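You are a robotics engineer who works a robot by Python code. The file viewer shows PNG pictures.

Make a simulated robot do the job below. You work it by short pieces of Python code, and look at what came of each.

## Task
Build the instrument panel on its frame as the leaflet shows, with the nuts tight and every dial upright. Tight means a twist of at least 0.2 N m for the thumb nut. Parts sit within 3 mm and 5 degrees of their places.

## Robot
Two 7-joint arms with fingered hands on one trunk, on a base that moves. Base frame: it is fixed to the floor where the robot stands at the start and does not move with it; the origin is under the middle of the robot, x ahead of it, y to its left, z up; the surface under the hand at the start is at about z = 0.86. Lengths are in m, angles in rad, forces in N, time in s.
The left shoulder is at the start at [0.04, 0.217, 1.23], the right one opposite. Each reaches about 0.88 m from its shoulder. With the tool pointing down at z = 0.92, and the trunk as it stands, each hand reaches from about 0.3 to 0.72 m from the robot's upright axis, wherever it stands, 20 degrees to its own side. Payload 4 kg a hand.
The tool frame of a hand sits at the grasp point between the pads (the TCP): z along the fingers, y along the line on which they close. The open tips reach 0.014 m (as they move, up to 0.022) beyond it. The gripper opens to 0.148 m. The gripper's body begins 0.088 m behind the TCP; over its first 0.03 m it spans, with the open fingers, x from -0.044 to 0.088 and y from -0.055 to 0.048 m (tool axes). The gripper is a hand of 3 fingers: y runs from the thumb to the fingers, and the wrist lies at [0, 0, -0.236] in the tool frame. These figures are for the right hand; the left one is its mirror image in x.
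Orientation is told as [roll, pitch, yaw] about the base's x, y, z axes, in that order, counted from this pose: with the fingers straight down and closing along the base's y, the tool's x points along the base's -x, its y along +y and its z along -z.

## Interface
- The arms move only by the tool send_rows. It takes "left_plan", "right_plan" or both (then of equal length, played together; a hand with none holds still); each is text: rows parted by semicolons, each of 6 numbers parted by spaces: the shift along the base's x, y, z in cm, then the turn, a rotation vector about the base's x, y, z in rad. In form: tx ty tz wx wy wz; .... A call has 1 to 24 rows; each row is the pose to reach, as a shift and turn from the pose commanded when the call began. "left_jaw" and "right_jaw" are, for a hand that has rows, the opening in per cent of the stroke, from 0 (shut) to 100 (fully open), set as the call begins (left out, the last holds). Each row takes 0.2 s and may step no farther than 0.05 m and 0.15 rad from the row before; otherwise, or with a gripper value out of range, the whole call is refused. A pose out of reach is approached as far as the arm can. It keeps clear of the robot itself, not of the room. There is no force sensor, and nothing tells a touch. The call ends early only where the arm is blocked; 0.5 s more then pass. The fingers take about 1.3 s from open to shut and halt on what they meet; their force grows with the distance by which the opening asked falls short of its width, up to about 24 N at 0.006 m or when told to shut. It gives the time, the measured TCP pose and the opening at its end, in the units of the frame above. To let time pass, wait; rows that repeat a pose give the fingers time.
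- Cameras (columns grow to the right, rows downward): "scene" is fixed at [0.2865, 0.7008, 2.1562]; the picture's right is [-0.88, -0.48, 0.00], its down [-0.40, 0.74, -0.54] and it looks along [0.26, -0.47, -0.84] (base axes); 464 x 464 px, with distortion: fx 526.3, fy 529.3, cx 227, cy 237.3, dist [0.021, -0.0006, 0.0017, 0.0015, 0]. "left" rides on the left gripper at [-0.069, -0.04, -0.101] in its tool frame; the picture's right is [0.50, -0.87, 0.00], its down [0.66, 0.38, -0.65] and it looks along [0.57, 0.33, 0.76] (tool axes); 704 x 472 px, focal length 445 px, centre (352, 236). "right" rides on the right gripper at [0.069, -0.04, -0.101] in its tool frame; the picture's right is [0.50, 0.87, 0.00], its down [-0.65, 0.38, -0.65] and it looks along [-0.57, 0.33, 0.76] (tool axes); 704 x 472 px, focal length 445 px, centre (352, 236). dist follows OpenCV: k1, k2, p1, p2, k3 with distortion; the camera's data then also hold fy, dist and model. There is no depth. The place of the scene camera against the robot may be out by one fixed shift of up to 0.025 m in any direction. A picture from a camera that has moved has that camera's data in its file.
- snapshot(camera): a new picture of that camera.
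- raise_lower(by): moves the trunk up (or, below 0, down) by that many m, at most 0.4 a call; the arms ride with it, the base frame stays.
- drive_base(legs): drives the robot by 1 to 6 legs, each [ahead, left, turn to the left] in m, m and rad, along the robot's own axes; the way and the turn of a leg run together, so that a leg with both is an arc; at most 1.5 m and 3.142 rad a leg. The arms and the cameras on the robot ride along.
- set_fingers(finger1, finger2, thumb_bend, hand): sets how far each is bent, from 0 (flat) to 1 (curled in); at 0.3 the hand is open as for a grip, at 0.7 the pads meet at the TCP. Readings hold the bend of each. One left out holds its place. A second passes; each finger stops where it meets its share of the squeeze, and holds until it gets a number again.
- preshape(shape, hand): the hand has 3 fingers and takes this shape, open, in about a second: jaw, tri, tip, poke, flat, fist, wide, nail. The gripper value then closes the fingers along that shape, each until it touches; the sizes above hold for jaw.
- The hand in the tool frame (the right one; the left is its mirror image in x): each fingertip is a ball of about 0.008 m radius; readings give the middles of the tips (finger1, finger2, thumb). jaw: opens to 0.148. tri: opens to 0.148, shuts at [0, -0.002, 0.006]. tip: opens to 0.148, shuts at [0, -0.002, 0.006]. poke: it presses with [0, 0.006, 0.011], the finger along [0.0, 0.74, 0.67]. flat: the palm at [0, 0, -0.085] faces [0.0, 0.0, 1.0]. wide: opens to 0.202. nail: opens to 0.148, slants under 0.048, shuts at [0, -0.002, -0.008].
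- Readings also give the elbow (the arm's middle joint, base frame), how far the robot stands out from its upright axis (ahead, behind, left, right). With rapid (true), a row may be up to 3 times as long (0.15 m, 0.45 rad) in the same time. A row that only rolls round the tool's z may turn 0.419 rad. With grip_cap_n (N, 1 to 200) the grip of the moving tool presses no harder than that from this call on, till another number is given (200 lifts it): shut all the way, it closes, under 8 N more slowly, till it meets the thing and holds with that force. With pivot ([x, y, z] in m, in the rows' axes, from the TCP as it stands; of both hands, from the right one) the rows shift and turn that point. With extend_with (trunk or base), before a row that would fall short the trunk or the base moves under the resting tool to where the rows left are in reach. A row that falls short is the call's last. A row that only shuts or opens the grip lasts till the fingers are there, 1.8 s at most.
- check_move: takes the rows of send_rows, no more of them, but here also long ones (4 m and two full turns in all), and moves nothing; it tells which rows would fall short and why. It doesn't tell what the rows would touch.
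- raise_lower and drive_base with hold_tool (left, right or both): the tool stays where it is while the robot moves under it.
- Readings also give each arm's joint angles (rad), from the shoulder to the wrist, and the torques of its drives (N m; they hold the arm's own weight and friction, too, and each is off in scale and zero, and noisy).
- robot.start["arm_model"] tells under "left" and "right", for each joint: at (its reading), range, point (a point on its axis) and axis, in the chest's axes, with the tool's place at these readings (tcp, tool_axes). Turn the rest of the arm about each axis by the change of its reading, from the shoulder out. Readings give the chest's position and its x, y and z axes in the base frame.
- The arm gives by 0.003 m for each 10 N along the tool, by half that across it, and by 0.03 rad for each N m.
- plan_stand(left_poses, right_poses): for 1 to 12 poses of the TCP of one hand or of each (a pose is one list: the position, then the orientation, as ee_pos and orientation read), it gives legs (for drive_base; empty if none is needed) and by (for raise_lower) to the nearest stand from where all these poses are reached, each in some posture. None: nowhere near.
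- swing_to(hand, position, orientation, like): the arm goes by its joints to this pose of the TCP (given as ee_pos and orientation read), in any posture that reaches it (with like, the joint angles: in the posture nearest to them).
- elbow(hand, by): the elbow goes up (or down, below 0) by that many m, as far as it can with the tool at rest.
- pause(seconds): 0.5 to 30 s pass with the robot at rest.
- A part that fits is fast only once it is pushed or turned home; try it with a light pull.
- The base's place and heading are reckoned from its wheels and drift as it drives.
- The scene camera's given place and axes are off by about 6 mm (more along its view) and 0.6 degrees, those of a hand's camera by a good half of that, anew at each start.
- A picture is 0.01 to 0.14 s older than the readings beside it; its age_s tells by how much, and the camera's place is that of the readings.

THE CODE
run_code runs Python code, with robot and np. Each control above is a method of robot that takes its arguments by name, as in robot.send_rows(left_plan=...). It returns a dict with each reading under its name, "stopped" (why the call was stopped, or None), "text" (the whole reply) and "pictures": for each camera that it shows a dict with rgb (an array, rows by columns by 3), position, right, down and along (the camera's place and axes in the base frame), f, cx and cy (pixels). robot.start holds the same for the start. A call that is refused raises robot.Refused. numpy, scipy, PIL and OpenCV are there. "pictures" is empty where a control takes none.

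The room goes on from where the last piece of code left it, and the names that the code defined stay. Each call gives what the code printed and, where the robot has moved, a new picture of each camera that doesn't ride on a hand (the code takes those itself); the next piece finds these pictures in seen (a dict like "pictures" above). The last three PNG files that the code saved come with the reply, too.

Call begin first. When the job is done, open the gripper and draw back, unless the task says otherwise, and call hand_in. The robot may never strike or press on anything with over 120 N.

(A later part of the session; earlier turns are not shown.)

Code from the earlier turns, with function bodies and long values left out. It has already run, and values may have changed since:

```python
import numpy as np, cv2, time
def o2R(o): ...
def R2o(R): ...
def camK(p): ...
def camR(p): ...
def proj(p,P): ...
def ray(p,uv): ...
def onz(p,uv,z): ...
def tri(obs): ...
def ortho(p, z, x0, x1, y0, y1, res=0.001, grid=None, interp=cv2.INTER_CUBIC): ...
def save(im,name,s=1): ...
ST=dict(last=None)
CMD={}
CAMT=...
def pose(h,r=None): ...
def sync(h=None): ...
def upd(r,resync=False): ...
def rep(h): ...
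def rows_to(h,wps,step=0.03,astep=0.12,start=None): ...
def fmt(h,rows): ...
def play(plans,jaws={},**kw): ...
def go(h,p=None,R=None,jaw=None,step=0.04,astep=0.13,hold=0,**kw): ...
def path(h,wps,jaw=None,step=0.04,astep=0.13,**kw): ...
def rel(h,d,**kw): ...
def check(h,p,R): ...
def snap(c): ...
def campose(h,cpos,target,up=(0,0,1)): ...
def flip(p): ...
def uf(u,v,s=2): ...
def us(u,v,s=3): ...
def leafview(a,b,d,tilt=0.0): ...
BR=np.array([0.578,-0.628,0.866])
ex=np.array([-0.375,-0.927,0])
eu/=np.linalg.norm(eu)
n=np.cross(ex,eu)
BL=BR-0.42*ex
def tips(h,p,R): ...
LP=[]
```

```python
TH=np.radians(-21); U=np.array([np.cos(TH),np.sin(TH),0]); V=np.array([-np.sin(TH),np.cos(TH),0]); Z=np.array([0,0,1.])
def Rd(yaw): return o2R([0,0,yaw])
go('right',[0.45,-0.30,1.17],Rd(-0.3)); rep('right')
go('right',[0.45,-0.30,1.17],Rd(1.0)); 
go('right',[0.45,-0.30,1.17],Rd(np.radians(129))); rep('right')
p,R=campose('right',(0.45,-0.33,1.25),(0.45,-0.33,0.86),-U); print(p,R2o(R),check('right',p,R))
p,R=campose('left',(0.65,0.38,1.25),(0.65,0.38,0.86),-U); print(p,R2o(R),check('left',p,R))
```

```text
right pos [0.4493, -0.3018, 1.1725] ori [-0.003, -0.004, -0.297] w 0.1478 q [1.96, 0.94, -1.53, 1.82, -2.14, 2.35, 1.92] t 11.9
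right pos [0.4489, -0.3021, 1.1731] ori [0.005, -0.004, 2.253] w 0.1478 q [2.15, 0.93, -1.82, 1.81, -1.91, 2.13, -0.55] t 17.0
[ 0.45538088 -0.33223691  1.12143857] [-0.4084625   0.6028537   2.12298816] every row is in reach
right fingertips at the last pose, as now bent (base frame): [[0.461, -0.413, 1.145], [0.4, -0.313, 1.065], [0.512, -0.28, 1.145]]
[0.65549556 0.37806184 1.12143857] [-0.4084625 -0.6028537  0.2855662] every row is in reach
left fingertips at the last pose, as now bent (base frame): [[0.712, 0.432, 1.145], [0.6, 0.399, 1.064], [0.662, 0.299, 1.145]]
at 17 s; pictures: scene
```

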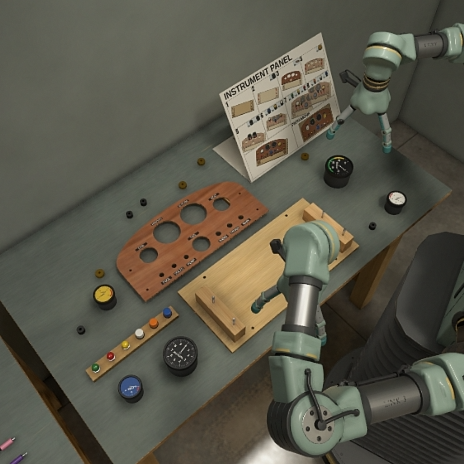

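```python
def look(h,c,t=None,d=None):
    t=(c[0],c[1],0.86) if t is None else t
    p,R=campose(h,c,t,-U if d is None else d)
    go(h,p,R); return snap(h)
SV={}
SV['r1']=look('right',(0.45,-0.33,1.22)); rep('right')
SV['l1']=look('left',(0.70,0.38,1.22)); rep('left')
save(SV['r1'],'a',2); save(SV['l1'],'b',2)
```

```text
right pos [0.4536, -0.3335, 1.093] ori [-0.411, 0.602, 2.123] w 0.1478 q [2.01, 1.15, -1.91, 2.49, -2.73, 1.89, 0.06] t 18.9
left pos [0.7047, 0.3768, 1.0913] ori [-0.408, -0.603, 0.289] w 0.1477 q [1.45, 0.9, -1.21, 1.24, -2.05, 1.28, -1.46] t 22.0
at 22 s; pictures: scene, a.png, b.png
```

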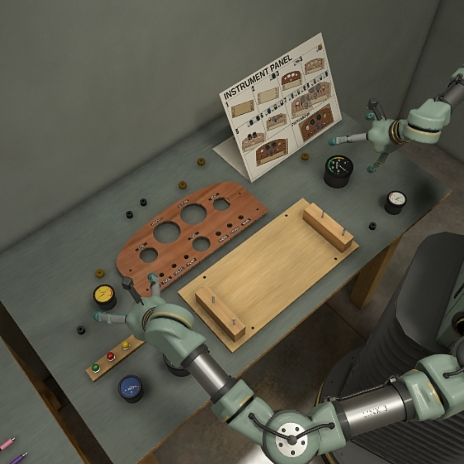

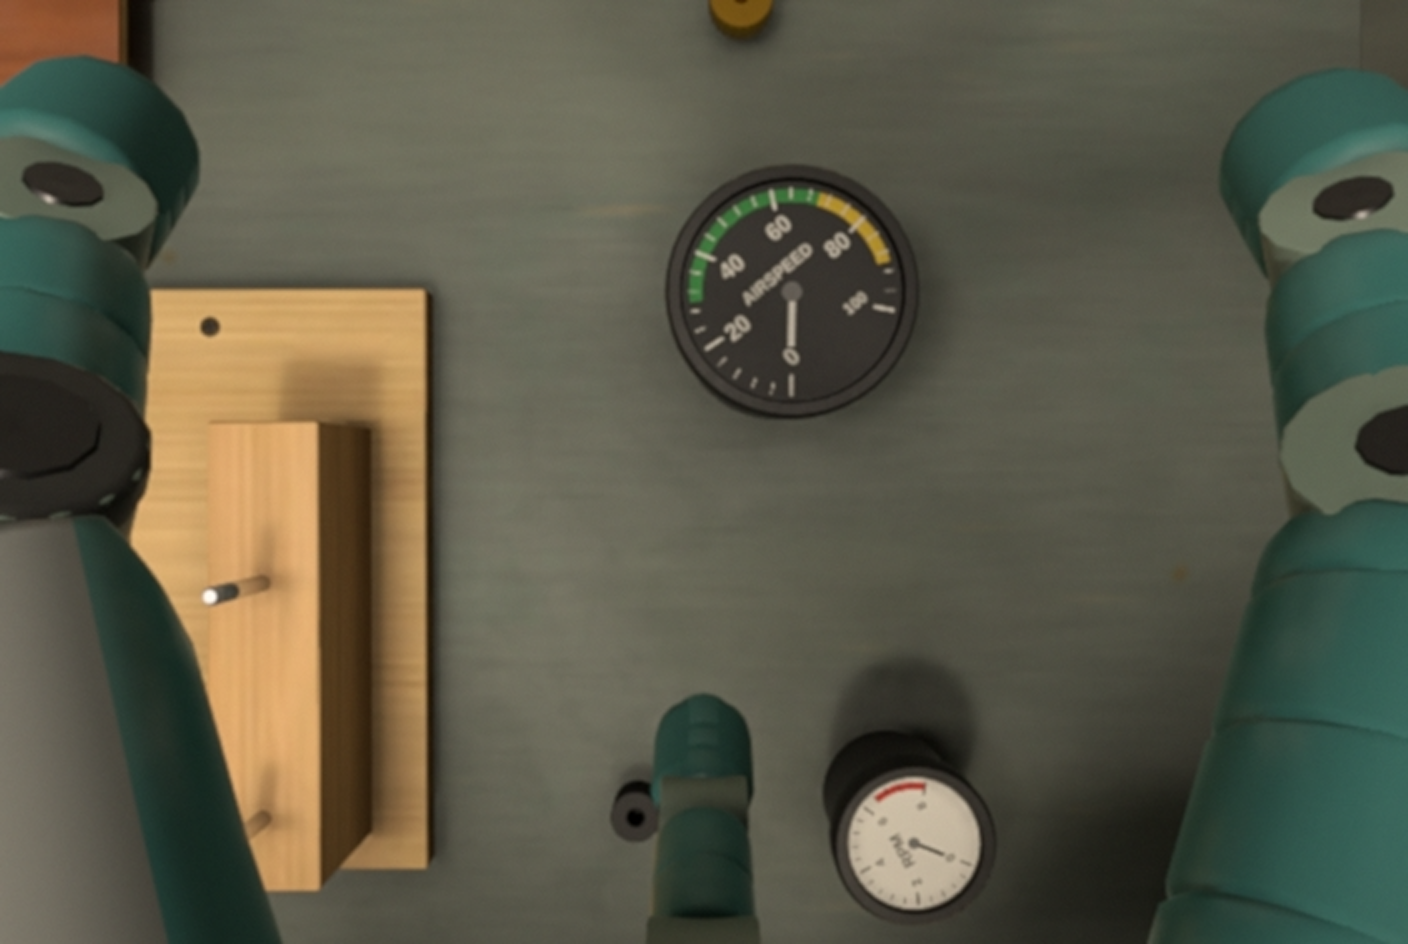

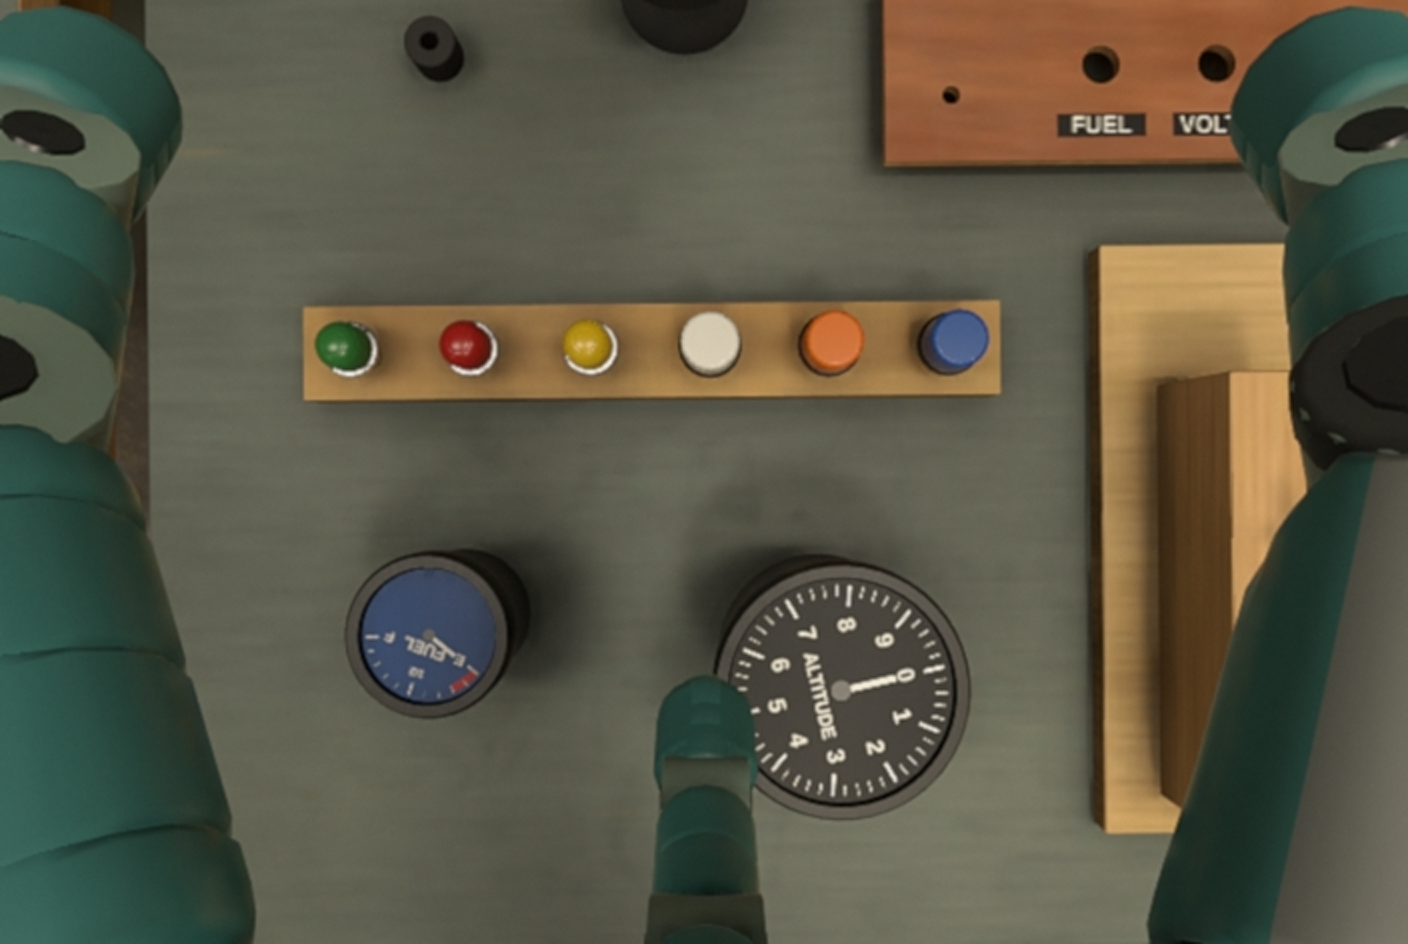

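```python
for c in [(0.82,0.25,1.22),(0.80,0.12,1.22)]:
    p,R=campose('left',c,(c[0],c[1],0.86),-U); print(check('left',p,R)[:300])
c=(0.72,-0.08,1.22);p,R=campose('right',c,(c[0],c[1],0.86),-U); print(check('right',p,R)[:300])
SV['l2']=look('left',(0.80,0.22,1.22),(0.86,0.20,0.86)); rep('left')
save(SV['l2'],'a',2)
SV['l3']=look('left',(0.76,0.27,1.22),(0.80,0.1,0.86)); rep('left')
save(SV['l3'],'b',2)
look('left',(0.66,0.42,1.22));
look('right',(0.50,-0.2,1.25));
SV['r2']=look('right',(0.74,-0.08,1.22),(0.79,-0.1,0.86)); rep('right')
save(SV['r2'],'c',2)
```

```text
every row is in reach
left fingertips at the last pose, as now bent (base frame): [[0.882, 0.302, 1.115], [0.77, 0.269, 1.034], [0.832, 0.169, 1.115]]
every row is in reach
left fingertips at the last pose, as now bent (base frame): [[0.862, 0.172, 1.115], [0.75, 0.139, 1.034], [0.812, 0.039, 1.115]]
every row is in reach
right fingertips at the last pose, as now bent (base frame): [[0.731, -0.163, 1.115], [0.67, -0.063, 1.035], [0.782, -0.03, 1.115]]
left pos [0.8261, 0.2094, 1.0947] ori [-0.541, -0.738, 0.367] w 0.1477 q [1.46, 0.43, -1.18, 0.84, -2.15, 1.02, -1.33] t 23.8
left pos [0.7777, 0.2132, 1.1063] ori [-0.925, -0.492, 0.608] w 0.1477 q [1.32, 0.61, -0.99, 1.1, -1.97, 1.02, -1.17] t 25.7
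right pos [0.7625, -0.0911, 1.0946] ori [-0.518, 0.714, 2.055] w 0.1478 q [1.78, 0.11, -1.93, 1.1, -2.53, 1.46, 0.07] t 32.0
at 32 s; pictures: scene, a.png, b.png, c.png
```

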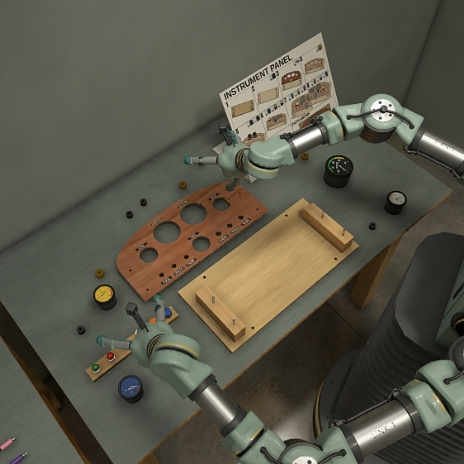

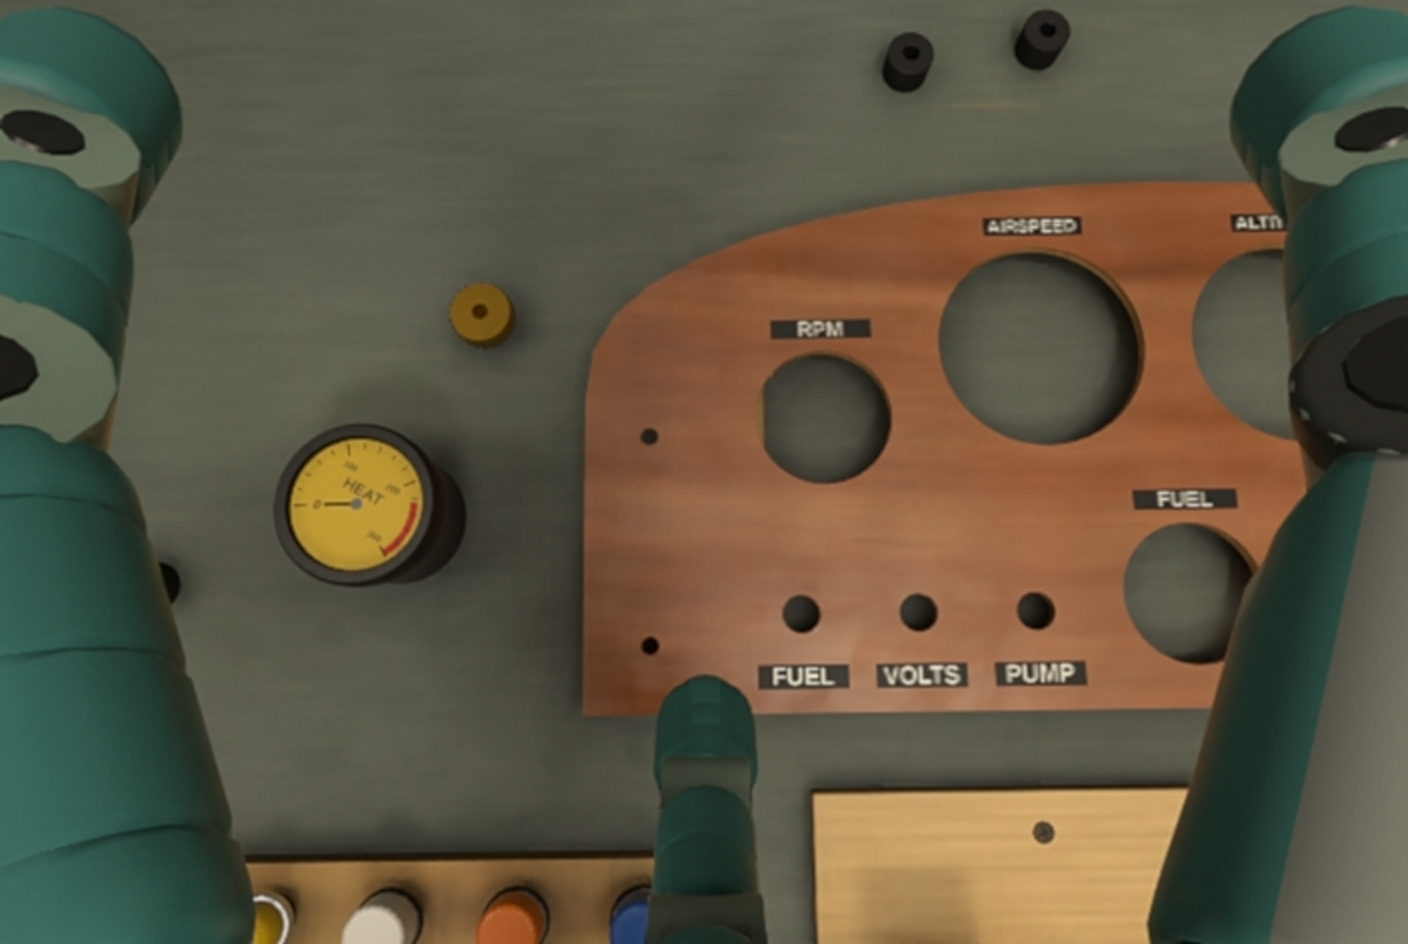

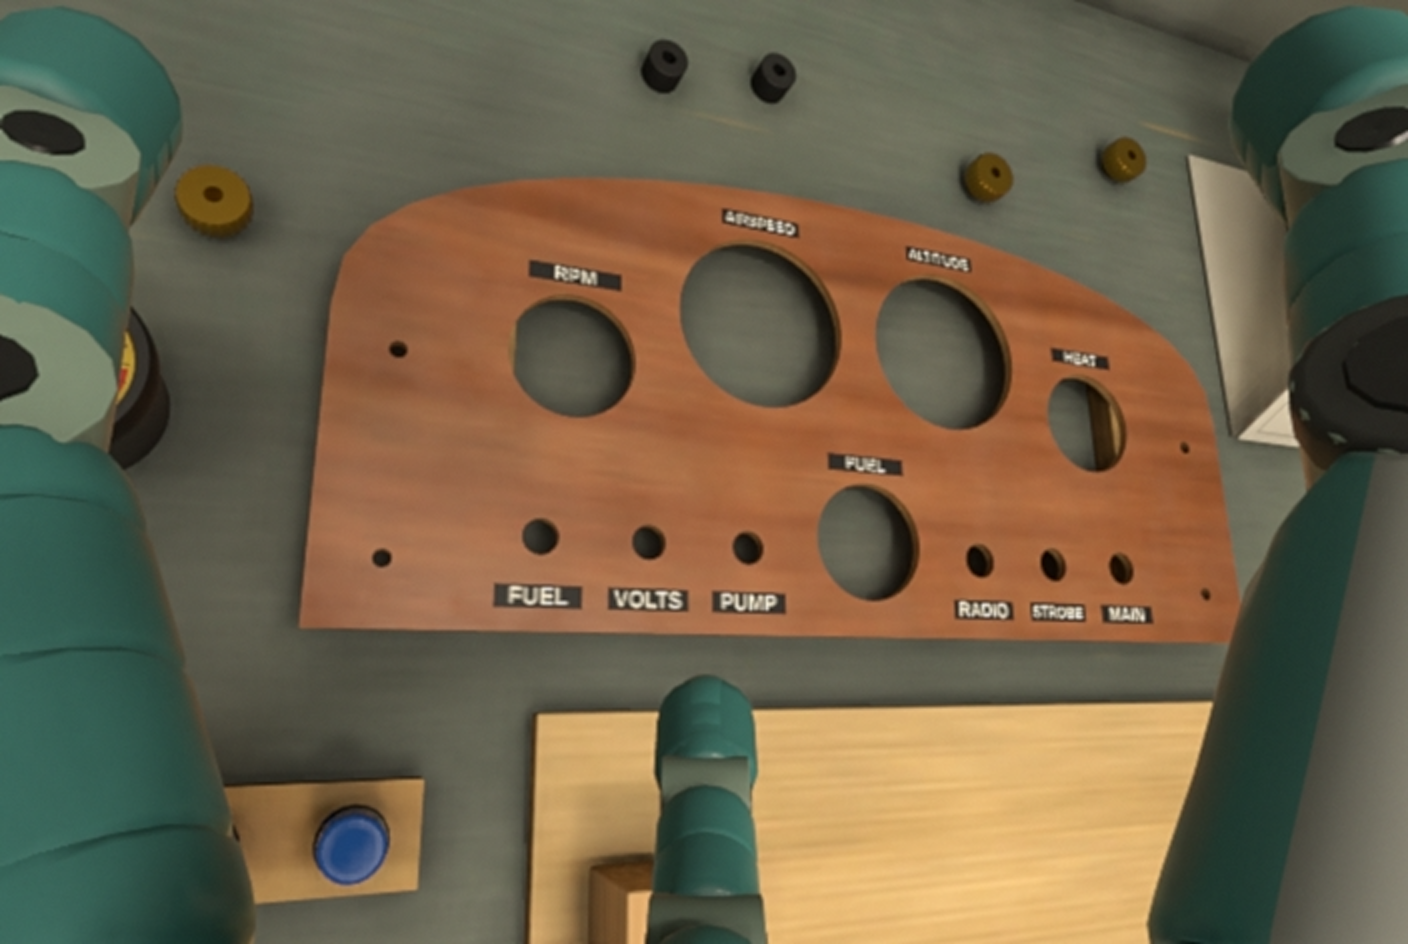

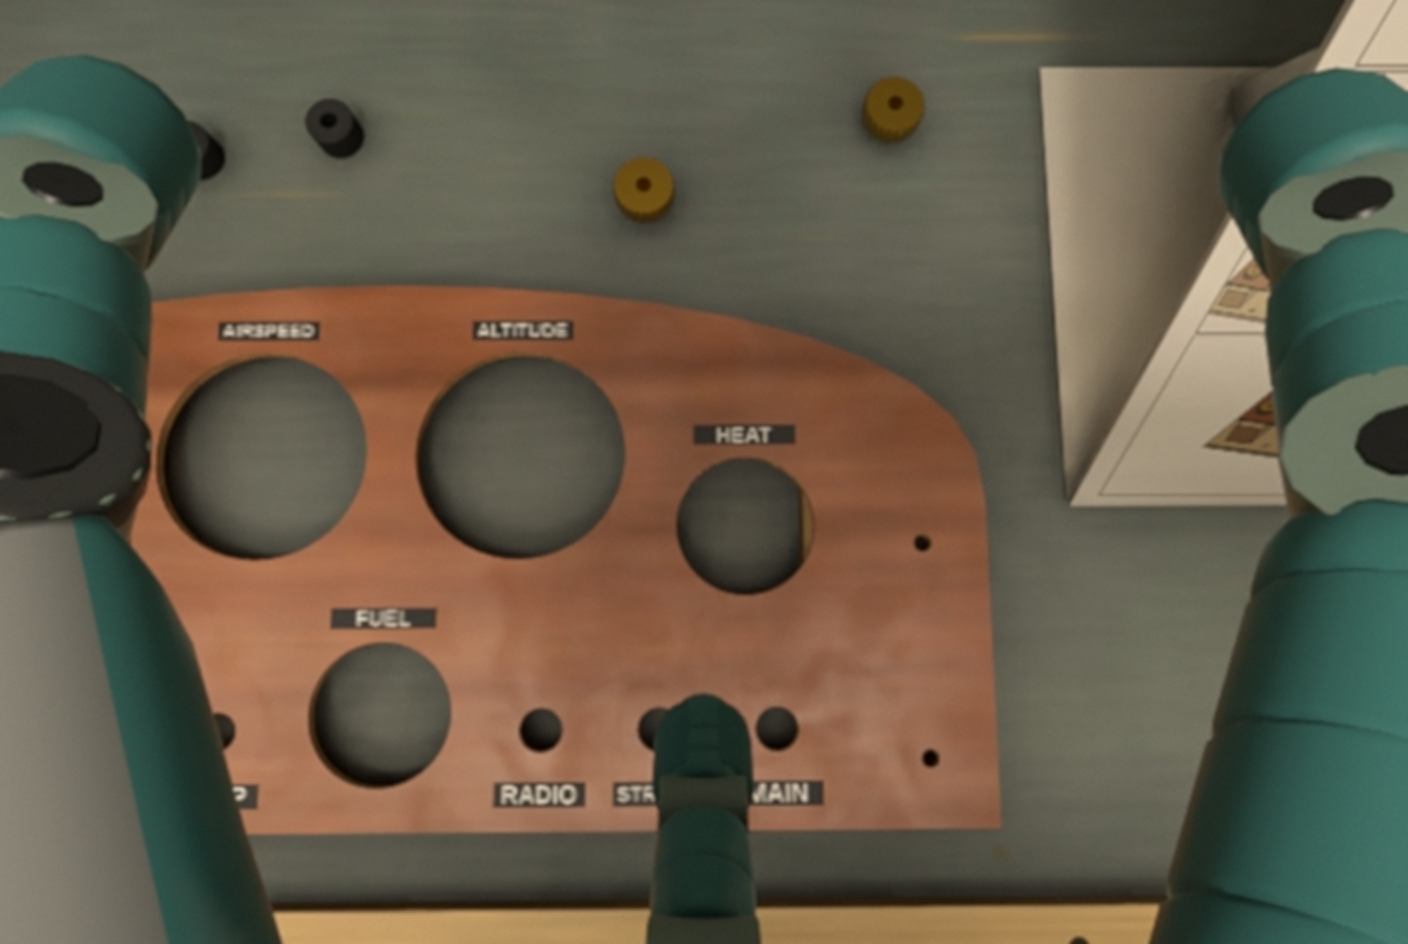

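```python
look('right',(0.55,-0.15,1.25))
go('right',[0.42,-0.25,1.17],Rd(np.radians(129))); rep('right')
go('left',[0.45,0.30,1.15],Rd(np.radians(10))); rep('left')
q=snap('left'); save(q,'a',2)
p,R=campose('left',(0.42,0.30,1.25),(0.18,0.05,0.86),(0,0,1)); print(p,R2o(R),check('left',p,R))
for P in [(0.97,0.04,0.875),(0.89,-0.235,0.875)]:
    print(robot.plan_stand(left_poses=[list(P)+[0,0,0.2]])['text'])
    print(robot.plan_stand(right_poses=[list(P)+[0,0,2.2]])['text'])
```

```text
right pos [0.4206, -0.2512, 1.1716] ori [0.001, -0.002, 2.249] w 0.1478 q [2.2, 0.88, -1.83, 1.96, -1.79, 2.01, -0.3] t 36.2
left pos [0.4494, 0.2999, 1.1515] ori [-0.001, -0.002, 0.176] w 0.1477 q [1.88, 0.95, -1.48, 1.85, -2.17, 2.34, -1.32] t 38.8
[0.36376058 0.24164832 1.15002896] [0.00645858 0.01104895 1.32928866] every row is in reach
left fingertips at the last pose, as now bent (base frame): [[0.34, 0.32, 1.145], [0.306, 0.182, 1.146], [0.442, 0.222, 1.145]]
legs: [[0.225, 0.3, 0.0], [0.0, 0.0, -1.571]]
by: -0.1
legs: [[0.225, 0.225, 0.0], [0.0, 0.0, 1.047]]
by: -0.1
legs: [[0.15, 0.075, 0.0], [0.0, 0.0, -1.571]]
by: -0.1
legs: [[0.15, 0.0, 0.0], [0.0, 0.0, 1.047]]
by: -0.1
at 39 s; pictures: scene, a.png
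```

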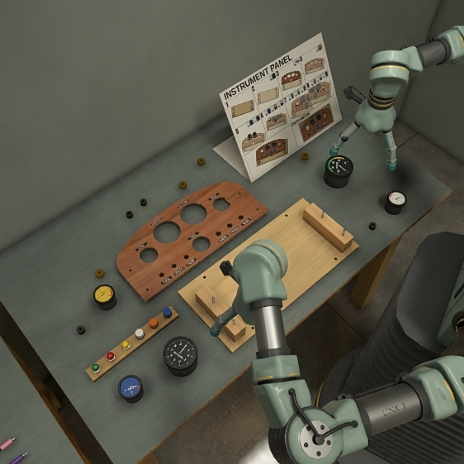

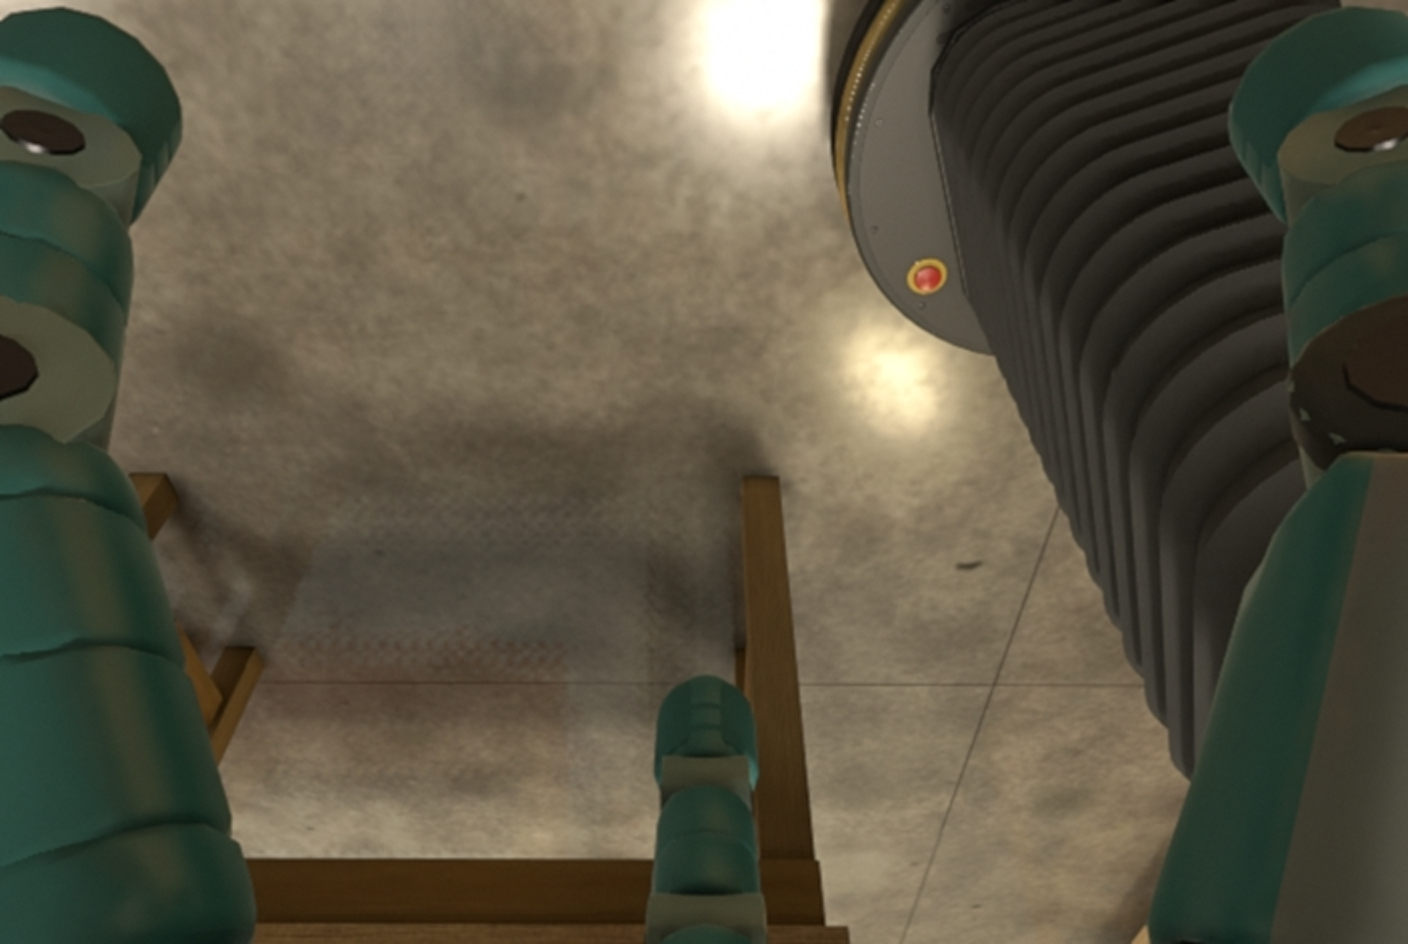

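```python
go('left',[0.45,0.30,1.15],Rd(1.2)); q1=snap('left'); save(q1,'a',2)
go('left',[0.45,0.05,1.15],Rd(0.6)); q2=snap('left'); save(q2,'b',2); rep('left')
```

```text
left pos [0.449, 0.0465, 1.151] ori [0.004, -0.003, 0.602] w 0.1477 q [1.76, 0.33, -1.31, 1.74, -2.22, 2.36, -0.39] t 43.5
at 44 s; pictures: scene, a.png, b.png
```

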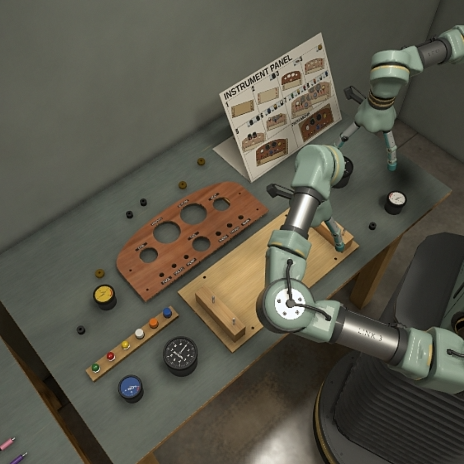

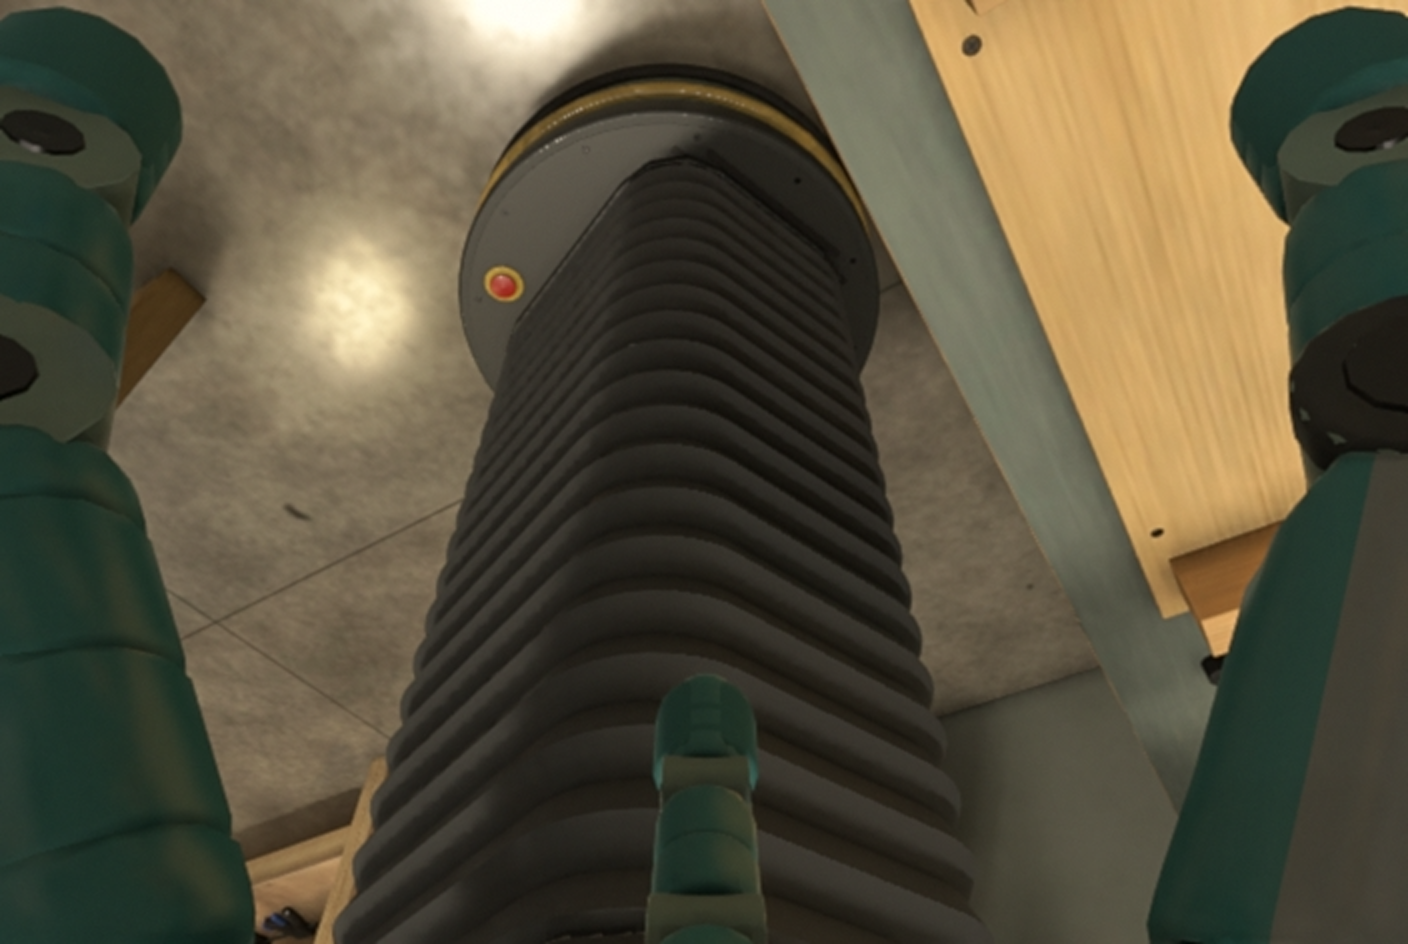

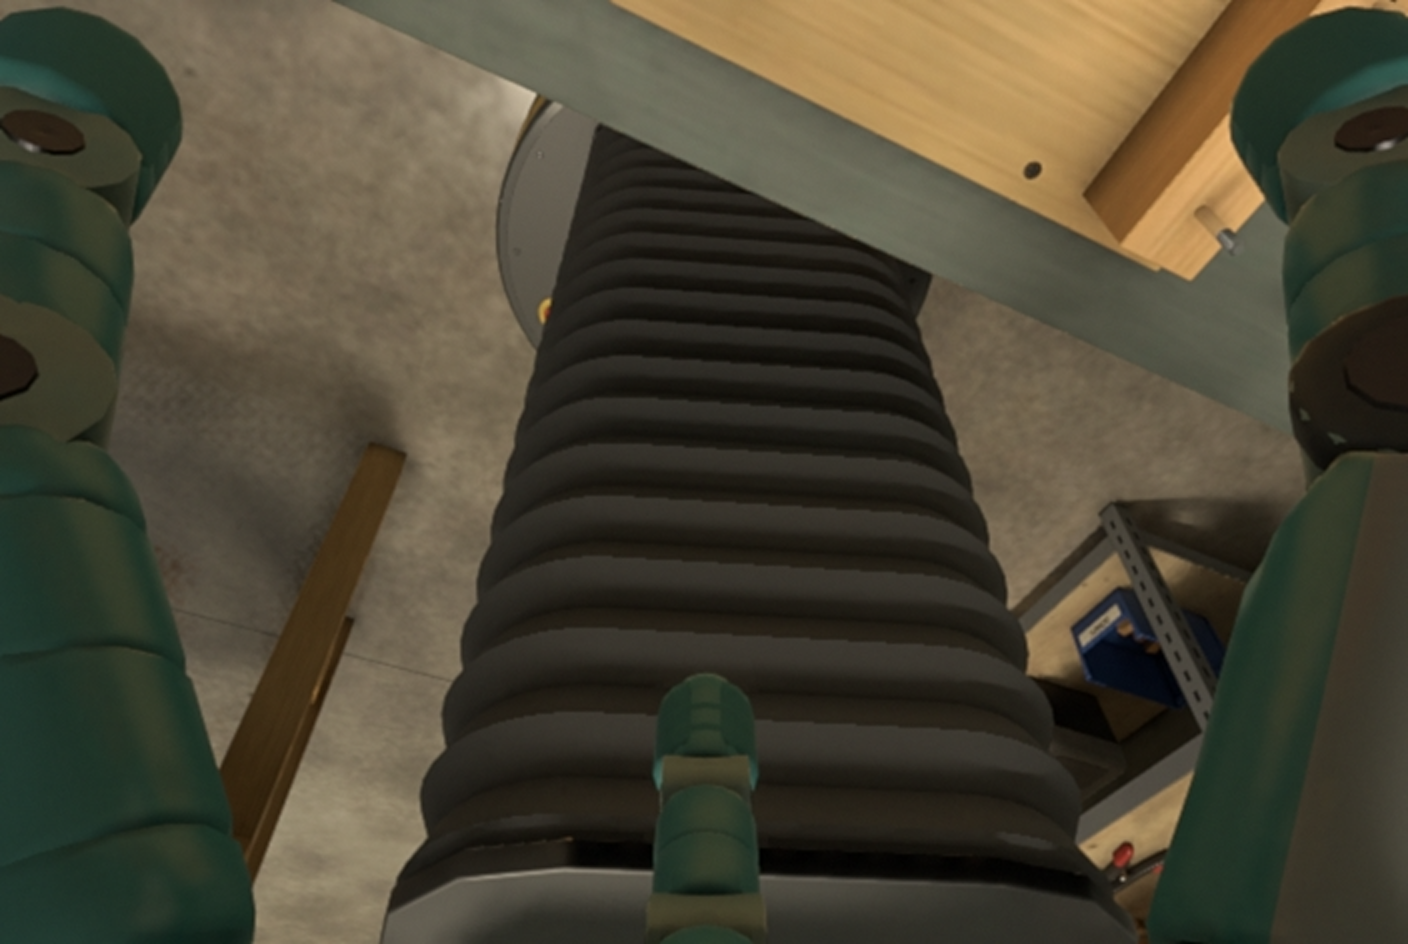

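```python
def u2(u,v,s=2): return ((u+.5)/s-.5,(v+.5)/s-.5)
def UV(P): P=np.asarray(P); return np.round([P@U,P@V,P[2]],4)
for p,pts in [(q,[(1170,760),(1060,520),(1000,370)]),(q1,[(355,860),(440,580),(495,400),(980,900),(920,640),(865,380)]),(q2,[(420,790),(490,540),(560,280),(1080,780),(1005,580),(930,350)])]:
    for a in pts:
        r=ray(p,u2(*a)); c=p['position']; d=r[:2]/np.linalg.norm(r[:2]); nrm=np.array([-d[1],d[0]]); 
        off=c[:2]@nrm
        if off<0: nrm=-nrm; off=-off
        print(a,'normal ang',round(np.degrees(np.arctan2(nrm[1],nrm[0])),1),'off',round(off,3),'z at tangent',round(c[2]+r[2]/np.linalg.norm(r[:2])*abs(c[:2]@d),2))
print([UV(onz(q1,u2(*a),0.86)) for a in [(765,0),(1175,810)]],[UV(onz(q2,u2(*a),0.86)) for a in [(335,0),(1285,435)]])
print(tri([(q1,u2(1157,533)),(q2,u2(1033,170))]))
for nm,obs in dict(hFL=[('l1',951,95),('l2',650,646),('l3',381,557)],hBL=[('l2',649,436),('l3',398,349)],hFR=[('l3',1206,594),('r2',930,758)],hBR=[('l3',1185,447),('r2',922,543)],
   spA=[('l2',911,52),('l3',669,58)],spB=[('l2',1047,30),('l3',779,69),('r2',328,121)],nutL=[('l2',480,311),('l3',213,193)],nutM=[('l3',995,172),('r2',644,184)],nutR=[('l3',1131,156),('r2',896,102)]).items():
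    X,e=tri([(SV[k],u2(a,b)) for k,a,b in obs]); print(nm,X.round(4),UV(X),e)
```

```text
(1170, 760) normal ang 100.2 off 0.177 z at tangent 0.96
(1060, 520) normal ang 99.9 off 0.18 z at tangent 0.75
(1000, 370) normal ang 100.3 off 0.176 z at tangent 0.54
(355, 860) normal ang 107.0 off 0.186 z at tangent 0.99
(440, 580) normal ang 107.0 off 0.185 z at tangent 0.75
(495, 400) normal ang 107.1 off 0.185 z at tangent 0.5
(980, 900) normal ang -34.4 off 0.224 z at tangent 1.01
(920, 640) normal ang -34.4 off 0.224 z at tangent 0.81
(865, 380) normal ang -34.0 off 0.228 z at tangent 0.47
(420, 790) normal ang 75.3 off 0.185 z at tangent 0.99
(490, 540) normal ang 75.6 off 0.182 z at tangent 0.79
(560, 280) normal ang 75.8 off 0.18 z at tangent 0.39
(1080, 780) normal ang -60.9 off 0.211 z at tangent 1.0
(1005, 580) normal ang -61.3 off 0.207 z at tangent 0.85
(930, 350) normal ang -61.1 off 0.209 z at tangent 0.57
[array([0.3267, 0.4205, 0.86  ]), array([ 0.3378, -0.3235,  0.86  ])] [array([0.3279, 0.3347, 0.86  ]), array([ 0.3325, -0.1889,  0.86  ])]
(array([ 0.38422179, -0.10273284,  0.86759683]), [array([-0.6,  0.7]), array([ 0.2, -1.3])])
hFL [0.7999 0.2421 0.8815] [0.66   0.5127 0.8815] [array([-1., -1.]), array([0.9, 0.4]), array([0.1, 0.6])]
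hBL [0.8751 0.2148 0.8833] [0.74   0.5141 0.8833] [array([0.5, 0.3]), array([-0.5, -0.4])]
hFR [ 0.6576 -0.1398  0.8856] [0.664  0.1051 0.8856] [array([0.7, 1.1]), array([-0.7, -1.7])]
hBR [ 0.7314 -0.168   0.885 ] [0.743  0.1053 0.885 ] [array([0.8, 2. ]), array([-1.1, -2.8])]
spA [0.9934 0.052  0.8762] [0.9088 0.4046 0.8762] [array([0.6, 0.4]), array([-0.5, -0.5])]
spB [ 0.9831 -0.0086  0.8728] [0.9209 0.3443 0.8728] [array([1., 1.]), array([-0.8,  1.6]), array([-1.3, -3. ])]
nutL [0.9488 0.2605 0.8796] [0.7924 0.5832 0.8796] [array([0.2, 0.2]), array([-0.3, -0.2])]
nutM [ 0.9085 -0.122   0.8748] [0.8919 0.2117 0.8748] [array([0. , 2.3]), array([-0.9, -3. ])]
nutR [ 0.9049 -0.2334  0.8747] [0.9284 0.1064 0.8747] [array([-0.1,  2.2]), array([-0.7, -3.2])]
at 44 s; pictures: none, as the robot has not moved
```

```python
go('left',[0.42,0.25,1.17],Rd(np.radians(30)))
go('right',[0.42,-0.25,1.17],Rd(np.radians(150)))
r=robot.drive_base(legs=[[0,0,float(TH)],[0.10,0.22,0]]); upd(r,True); print(r['text'])
```

```text
clock: 50.8
left_ee_pos: [0.6549, 0.2567, 1.1712]
left_orientation: [0.001, -0.001, 0.166]
left_width: 0.1477
left_shape: jaw
left_bend: [0.3, 0.3, 0.3]
left_fingertips: [[-0.071, 0.0409, 0.006], [0.0707, 0.0409, 0.0062], [0.0003, -0.0822, 0.0061]]
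left_joint angles: [1.888, 0.876, -1.391, 1.957, -2.121, 2.396, -0.798]
left_joint torques: [15.4, -2.92, 5.42, -0.78, 0.04, 0.18, 0.2]
left_elbow: [0.6071, 0.5133, 1.3137]
right_ee_pos: [0.4765, -0.2126, 1.1712]
right_orientation: [0.008, -0.005, 2.258]
right_width: 0.1478
right_shape: jaw
right_bend: [0.3, 0.3, 0.3]
right_fingertips: [[0.0716, 0.0406, 0.0057], [-0.071, 0.0409, 0.0057], [0.0, -0.0824, 0.0062]]
right_joint angles: [2.234, 0.862, -1.874, 1.951, -1.754, 1.983, -0.668]
right_joint torques: [15.51, -5.68, 8.33, -3.52, 0.01, -0.01, 0.08]
right_elbow: [0.2354, -0.3658, 1.3831]
trunk travel left (down, up): [-0.401, 0.105]
robot x, y, heading: [0.1723, 0.1689, -0.362]
stands out: [0.529, 0.276, 0.55, 0.546]
chest position: [0.1792, 0.1691, 1.2291]
chest axes: [[0.9354, -0.3536, -0.0049], [0.3536, 0.9354, -0.0016], [0.0051, -0.0003, 1.0]]
at 51 s; pictures: scene
```

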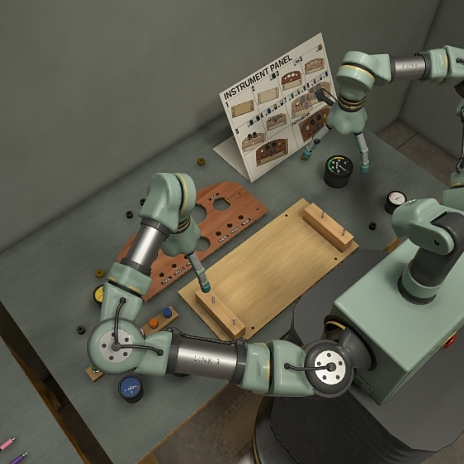

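```python
def W(u,v,z): return U*u+V*v+Z*z
def Rt(a): return Rd(TH+np.radians(a))
CAMA={'left':-30,'right':210}
def Rc(h,cd): return Rt(cd-CAMA[h])   # tool down, camera on side cd (deg, table frame) of the TCP
YAW={'left':0,'right':0}
def camdir(h):
    R=CMD[h][1]; t=R@CAMT[h][0]; return np.degrees(np.arctan2(t@V,t@U))
def goy(h,p,cd,**kw):
    # tool down; cd unwrapped so the wrist roll stays inside its range
    c0=camdir(h); mid={'left':45,'right':-10}[h]
    q7=ST['last'][h+'_joint angles'][6]
    guess=mid+np.degrees(q7)*(1 if h=='left' else -1)
    c0=c0+360*np.round((guess-c0)/360)
    p0=CMD[h][0]; p=p0 if p is None else np.array(p)
    n=max(1,int(np.ceil(abs(cd-c0)/90)))
    return path(h,[(p0+(p-p0)*i/n,Rc(h,c0+(cd-c0)*i/n)) for i in range(1,n+1)],**kw)
print(camdir('left'),camdir('right'))
CL=[]
goy('left',W(0.62,0.40,1.08),0); rep('left'); print(UV(pose('left')[0]))
for cd,hh,tu,tv in [(-80,0.10,0.68,0.40),(-45,0.07,0.66,0.36),(0,0.06,0.66,0.36),(45,0.07,0.66,0.36),(90,0.10,0.70,0.33),(90,0.05,0.70,0.40),(135,0.10,0.73,0.33),(180,0.13,0.74,0.36),(180,0.05,0.72,0.40),(170,0.09,0.74,0.45)]:
    a=np.radians(cd); p=W(tu+0.8*hh*np.cos(a),tv+0.8*hh*np.sin(a),0.885+hh+0.02)
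    goy('left',p,cd); CL.append(snap('left')); print(cd,(pose('left')[0]-p).round(4),np.round(ST['last']['left_joint angles'],2))
def sheet(ps,name,cols=4,s=0.5):
    ims=[cv2.resize(p['rgb'] if isinstance(p,dict) else p,None,fx=s,fy=s,interpolation=cv2.INTER_AREA if s<1 else cv2.INTER_CUBIC) for p in ps]
    while len(ims)%cols: ims.append(ims[0]*0)
    save(np.vstack([np.hstack(ims[i:i+cols]) for i in range(0,len(ims),cols)]),name)
sheet(CL,'a')
```

```text
0.31060173651433454 0.7921579177577917
left pos [0.7201, 0.1492, 1.0792] ori [0.0, 0.002, 0.155] w 0.1477 q [1.68, 0.61, -1.45, 1.66, -2.23, 2.17, -0.75] t 52.2
[0.6188 0.3974 1.0792]
-80 [-0.0007 -0.0018 -0.0009] [ 1.66  0.31 -1.67  1.24 -2.06  1.85 -2.11]
-45 [-0.0016 -0.0022 -0.0014] [ 1.58  0.3  -1.62  1.2  -2.13  1.84 -1.52]
0 [-0.0027 -0.001  -0.0011] [ 1.53  0.37 -1.54  1.19 -2.23  1.91 -0.85]
45 [-0.0008 -0.0009  0.0003] [ 1.5   0.47 -1.45  1.27 -2.32  2.   -0.13]
90 [-0.0023 -0.0025 -0.0001] [ 1.5   0.47 -1.33  1.27 -2.46  2.17  0.53]
90 [-0.0008 -0.0025 -0.0004] [ 1.4   0.52 -1.32  1.26 -2.46  2.07  0.52]
135 [-0.0027 -0.0024 -0.0005] [ 1.46  0.48 -1.29  1.41 -2.5   2.22  1.42]
180 [-0.0026 -0.0019 -0.0013] [ 1.5   0.48 -1.29  1.58 -2.47  2.29  2.33]
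180 [-0.0038 -0.0016  0.0004] [ 1.37  0.5  -1.31  1.38 -2.5   2.1   2.22]
170 [-0.0007 -0.0015 -0.0006] [ 1.46  0.65 -1.35  1.45 -2.41  2.13  1.97]
at 70 s; pictures: scene, a.png
```

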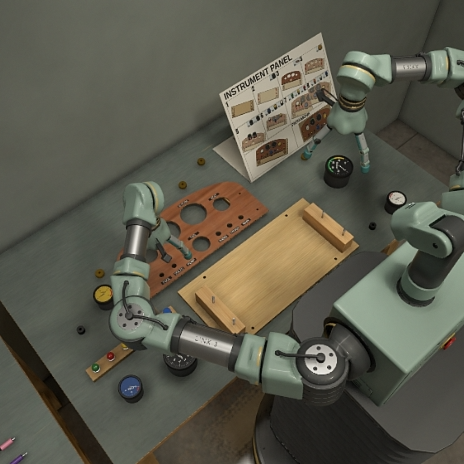

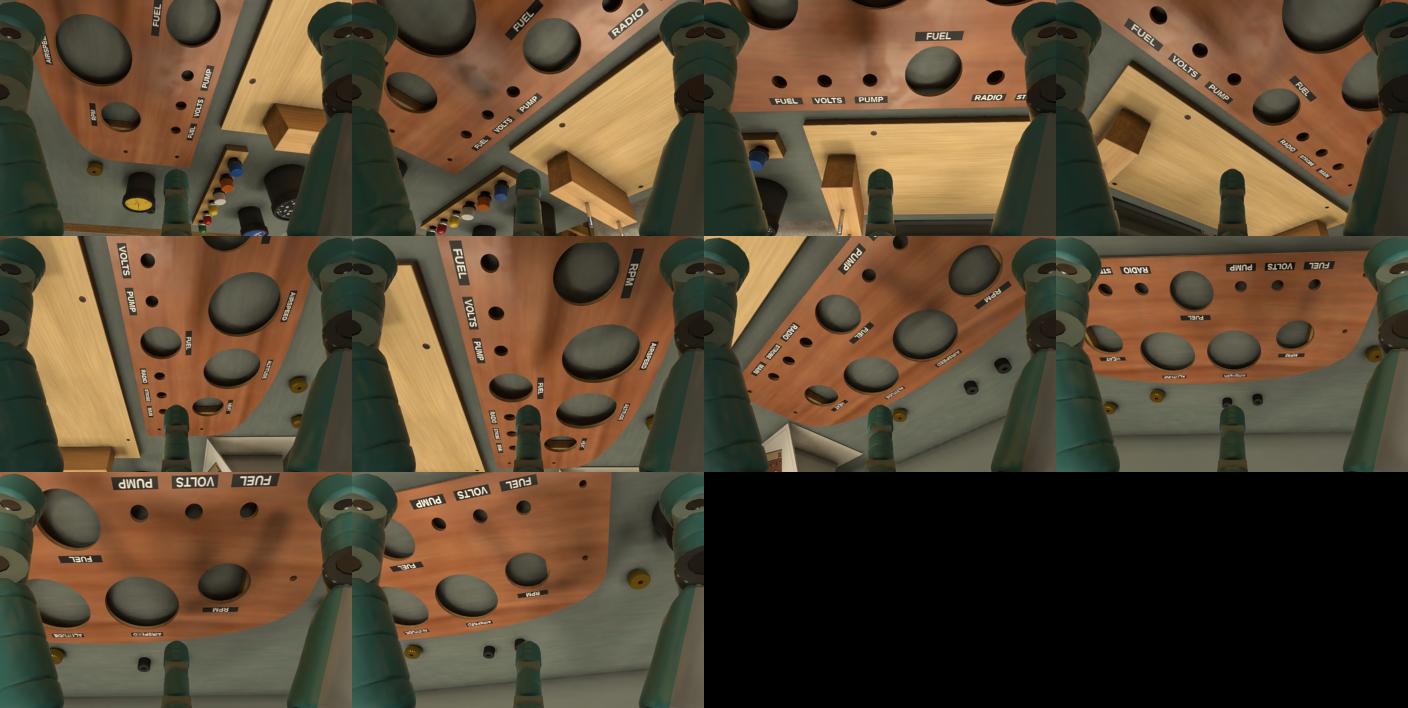

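```python
goy('left',W(0.64,0.40,1.05),0)
for c in [W(0.74,0.40,1.17),W(0.74,0.31,1.24),W(0.70,0.25,1.17)]:
    CL.append(look('left',c))
go('left',W(0.55,0.55,1.15),Rc('left',0))
CR=[]
goy('right',W(0.60,0.15,1.10),0)
for cd,hh,tu,tv in [(80,0.10,0.68,0.20),(45,0.07,0.66,0.24),(0,0.06,0.66,0.22),(-45,0.07,0.66,0.24),(-90,0.10,0.68,0.27),(-90,0.05,0.68,0.21),(-135,0.10,0.72,0.27),(-170,0.13,0.74,0.24),(-170,0.05,0.72,0.21),(-160,0.09,0.73,0.17)]:
    a=np.radians(cd); p=W(tu+0.8*hh*np.cos(a),tv+0.8*hh*np.sin(a),0.885+hh+0.02)
    t=check('right',p,Rc('right',cd))
    goy('right',p,cd); CR.append(snap('right')); print(cd,(pose('right')[0]-p).round(4),np.round(ST['last']['right_joint angles'],2))
goy('right',W(0.62,0.2,1.05),0)
for c in [W(0.74,0.22,1.17),W(0.74,0.31,1.24),W(0.70,0.36,1.17)]:
    CR.append(look('right',c))
go('right',W(0.52,0.0,1.15),Rc('right',0))
sheet(CL[-3:]+CR,'a')
```

```text
80 [-0.0008 -0.0017 -0.0004] [ 1.75 -0.11 -1.92  0.85 -1.7   1.7  -2.06]
45 [-0.0012 -0.0017  0.0009] [ 1.7  -0.12 -1.92  0.82 -1.73  1.66 -1.44]
0 [-0.0026 -0.0016  0.0008] [ 1.69  0.03 -1.9   0.96 -1.78  1.64 -0.65]
-45 [-0.003  -0.0027 -0.0002] [ 1.7   0.11 -1.87  1.09 -1.82  1.65  0.18]
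-90 [-0.0012 -0.0024  0.0001] [ 1.71  0.18 -1.77  1.22 -1.93  1.76  1.  ]
-90 [-0.0019 -0.0024  0.0007] [ 1.63  0.23 -1.79  1.25 -1.97  1.67  1.03]
-135 [-0.0014 -0.0024  0.0012] [ 1.68  0.16 -1.7   1.26 -2.02  1.82  1.84]
-170 [-0.002  -0.0023 -0.0001] [ 1.7   0.18 -1.61  1.38 -2.08  1.92  2.5 ]
-170 [-0.0032 -0.0019 -0.0002] [ 1.56  0.16 -1.66  1.18 -2.11  1.79  2.39]
-160 [-0.0004 -0.0009  0.0006] [ 1.64  0.33 -1.67  1.4  -2.07  1.83  2.23]
at 117 s; pictures: scene, a.png
```

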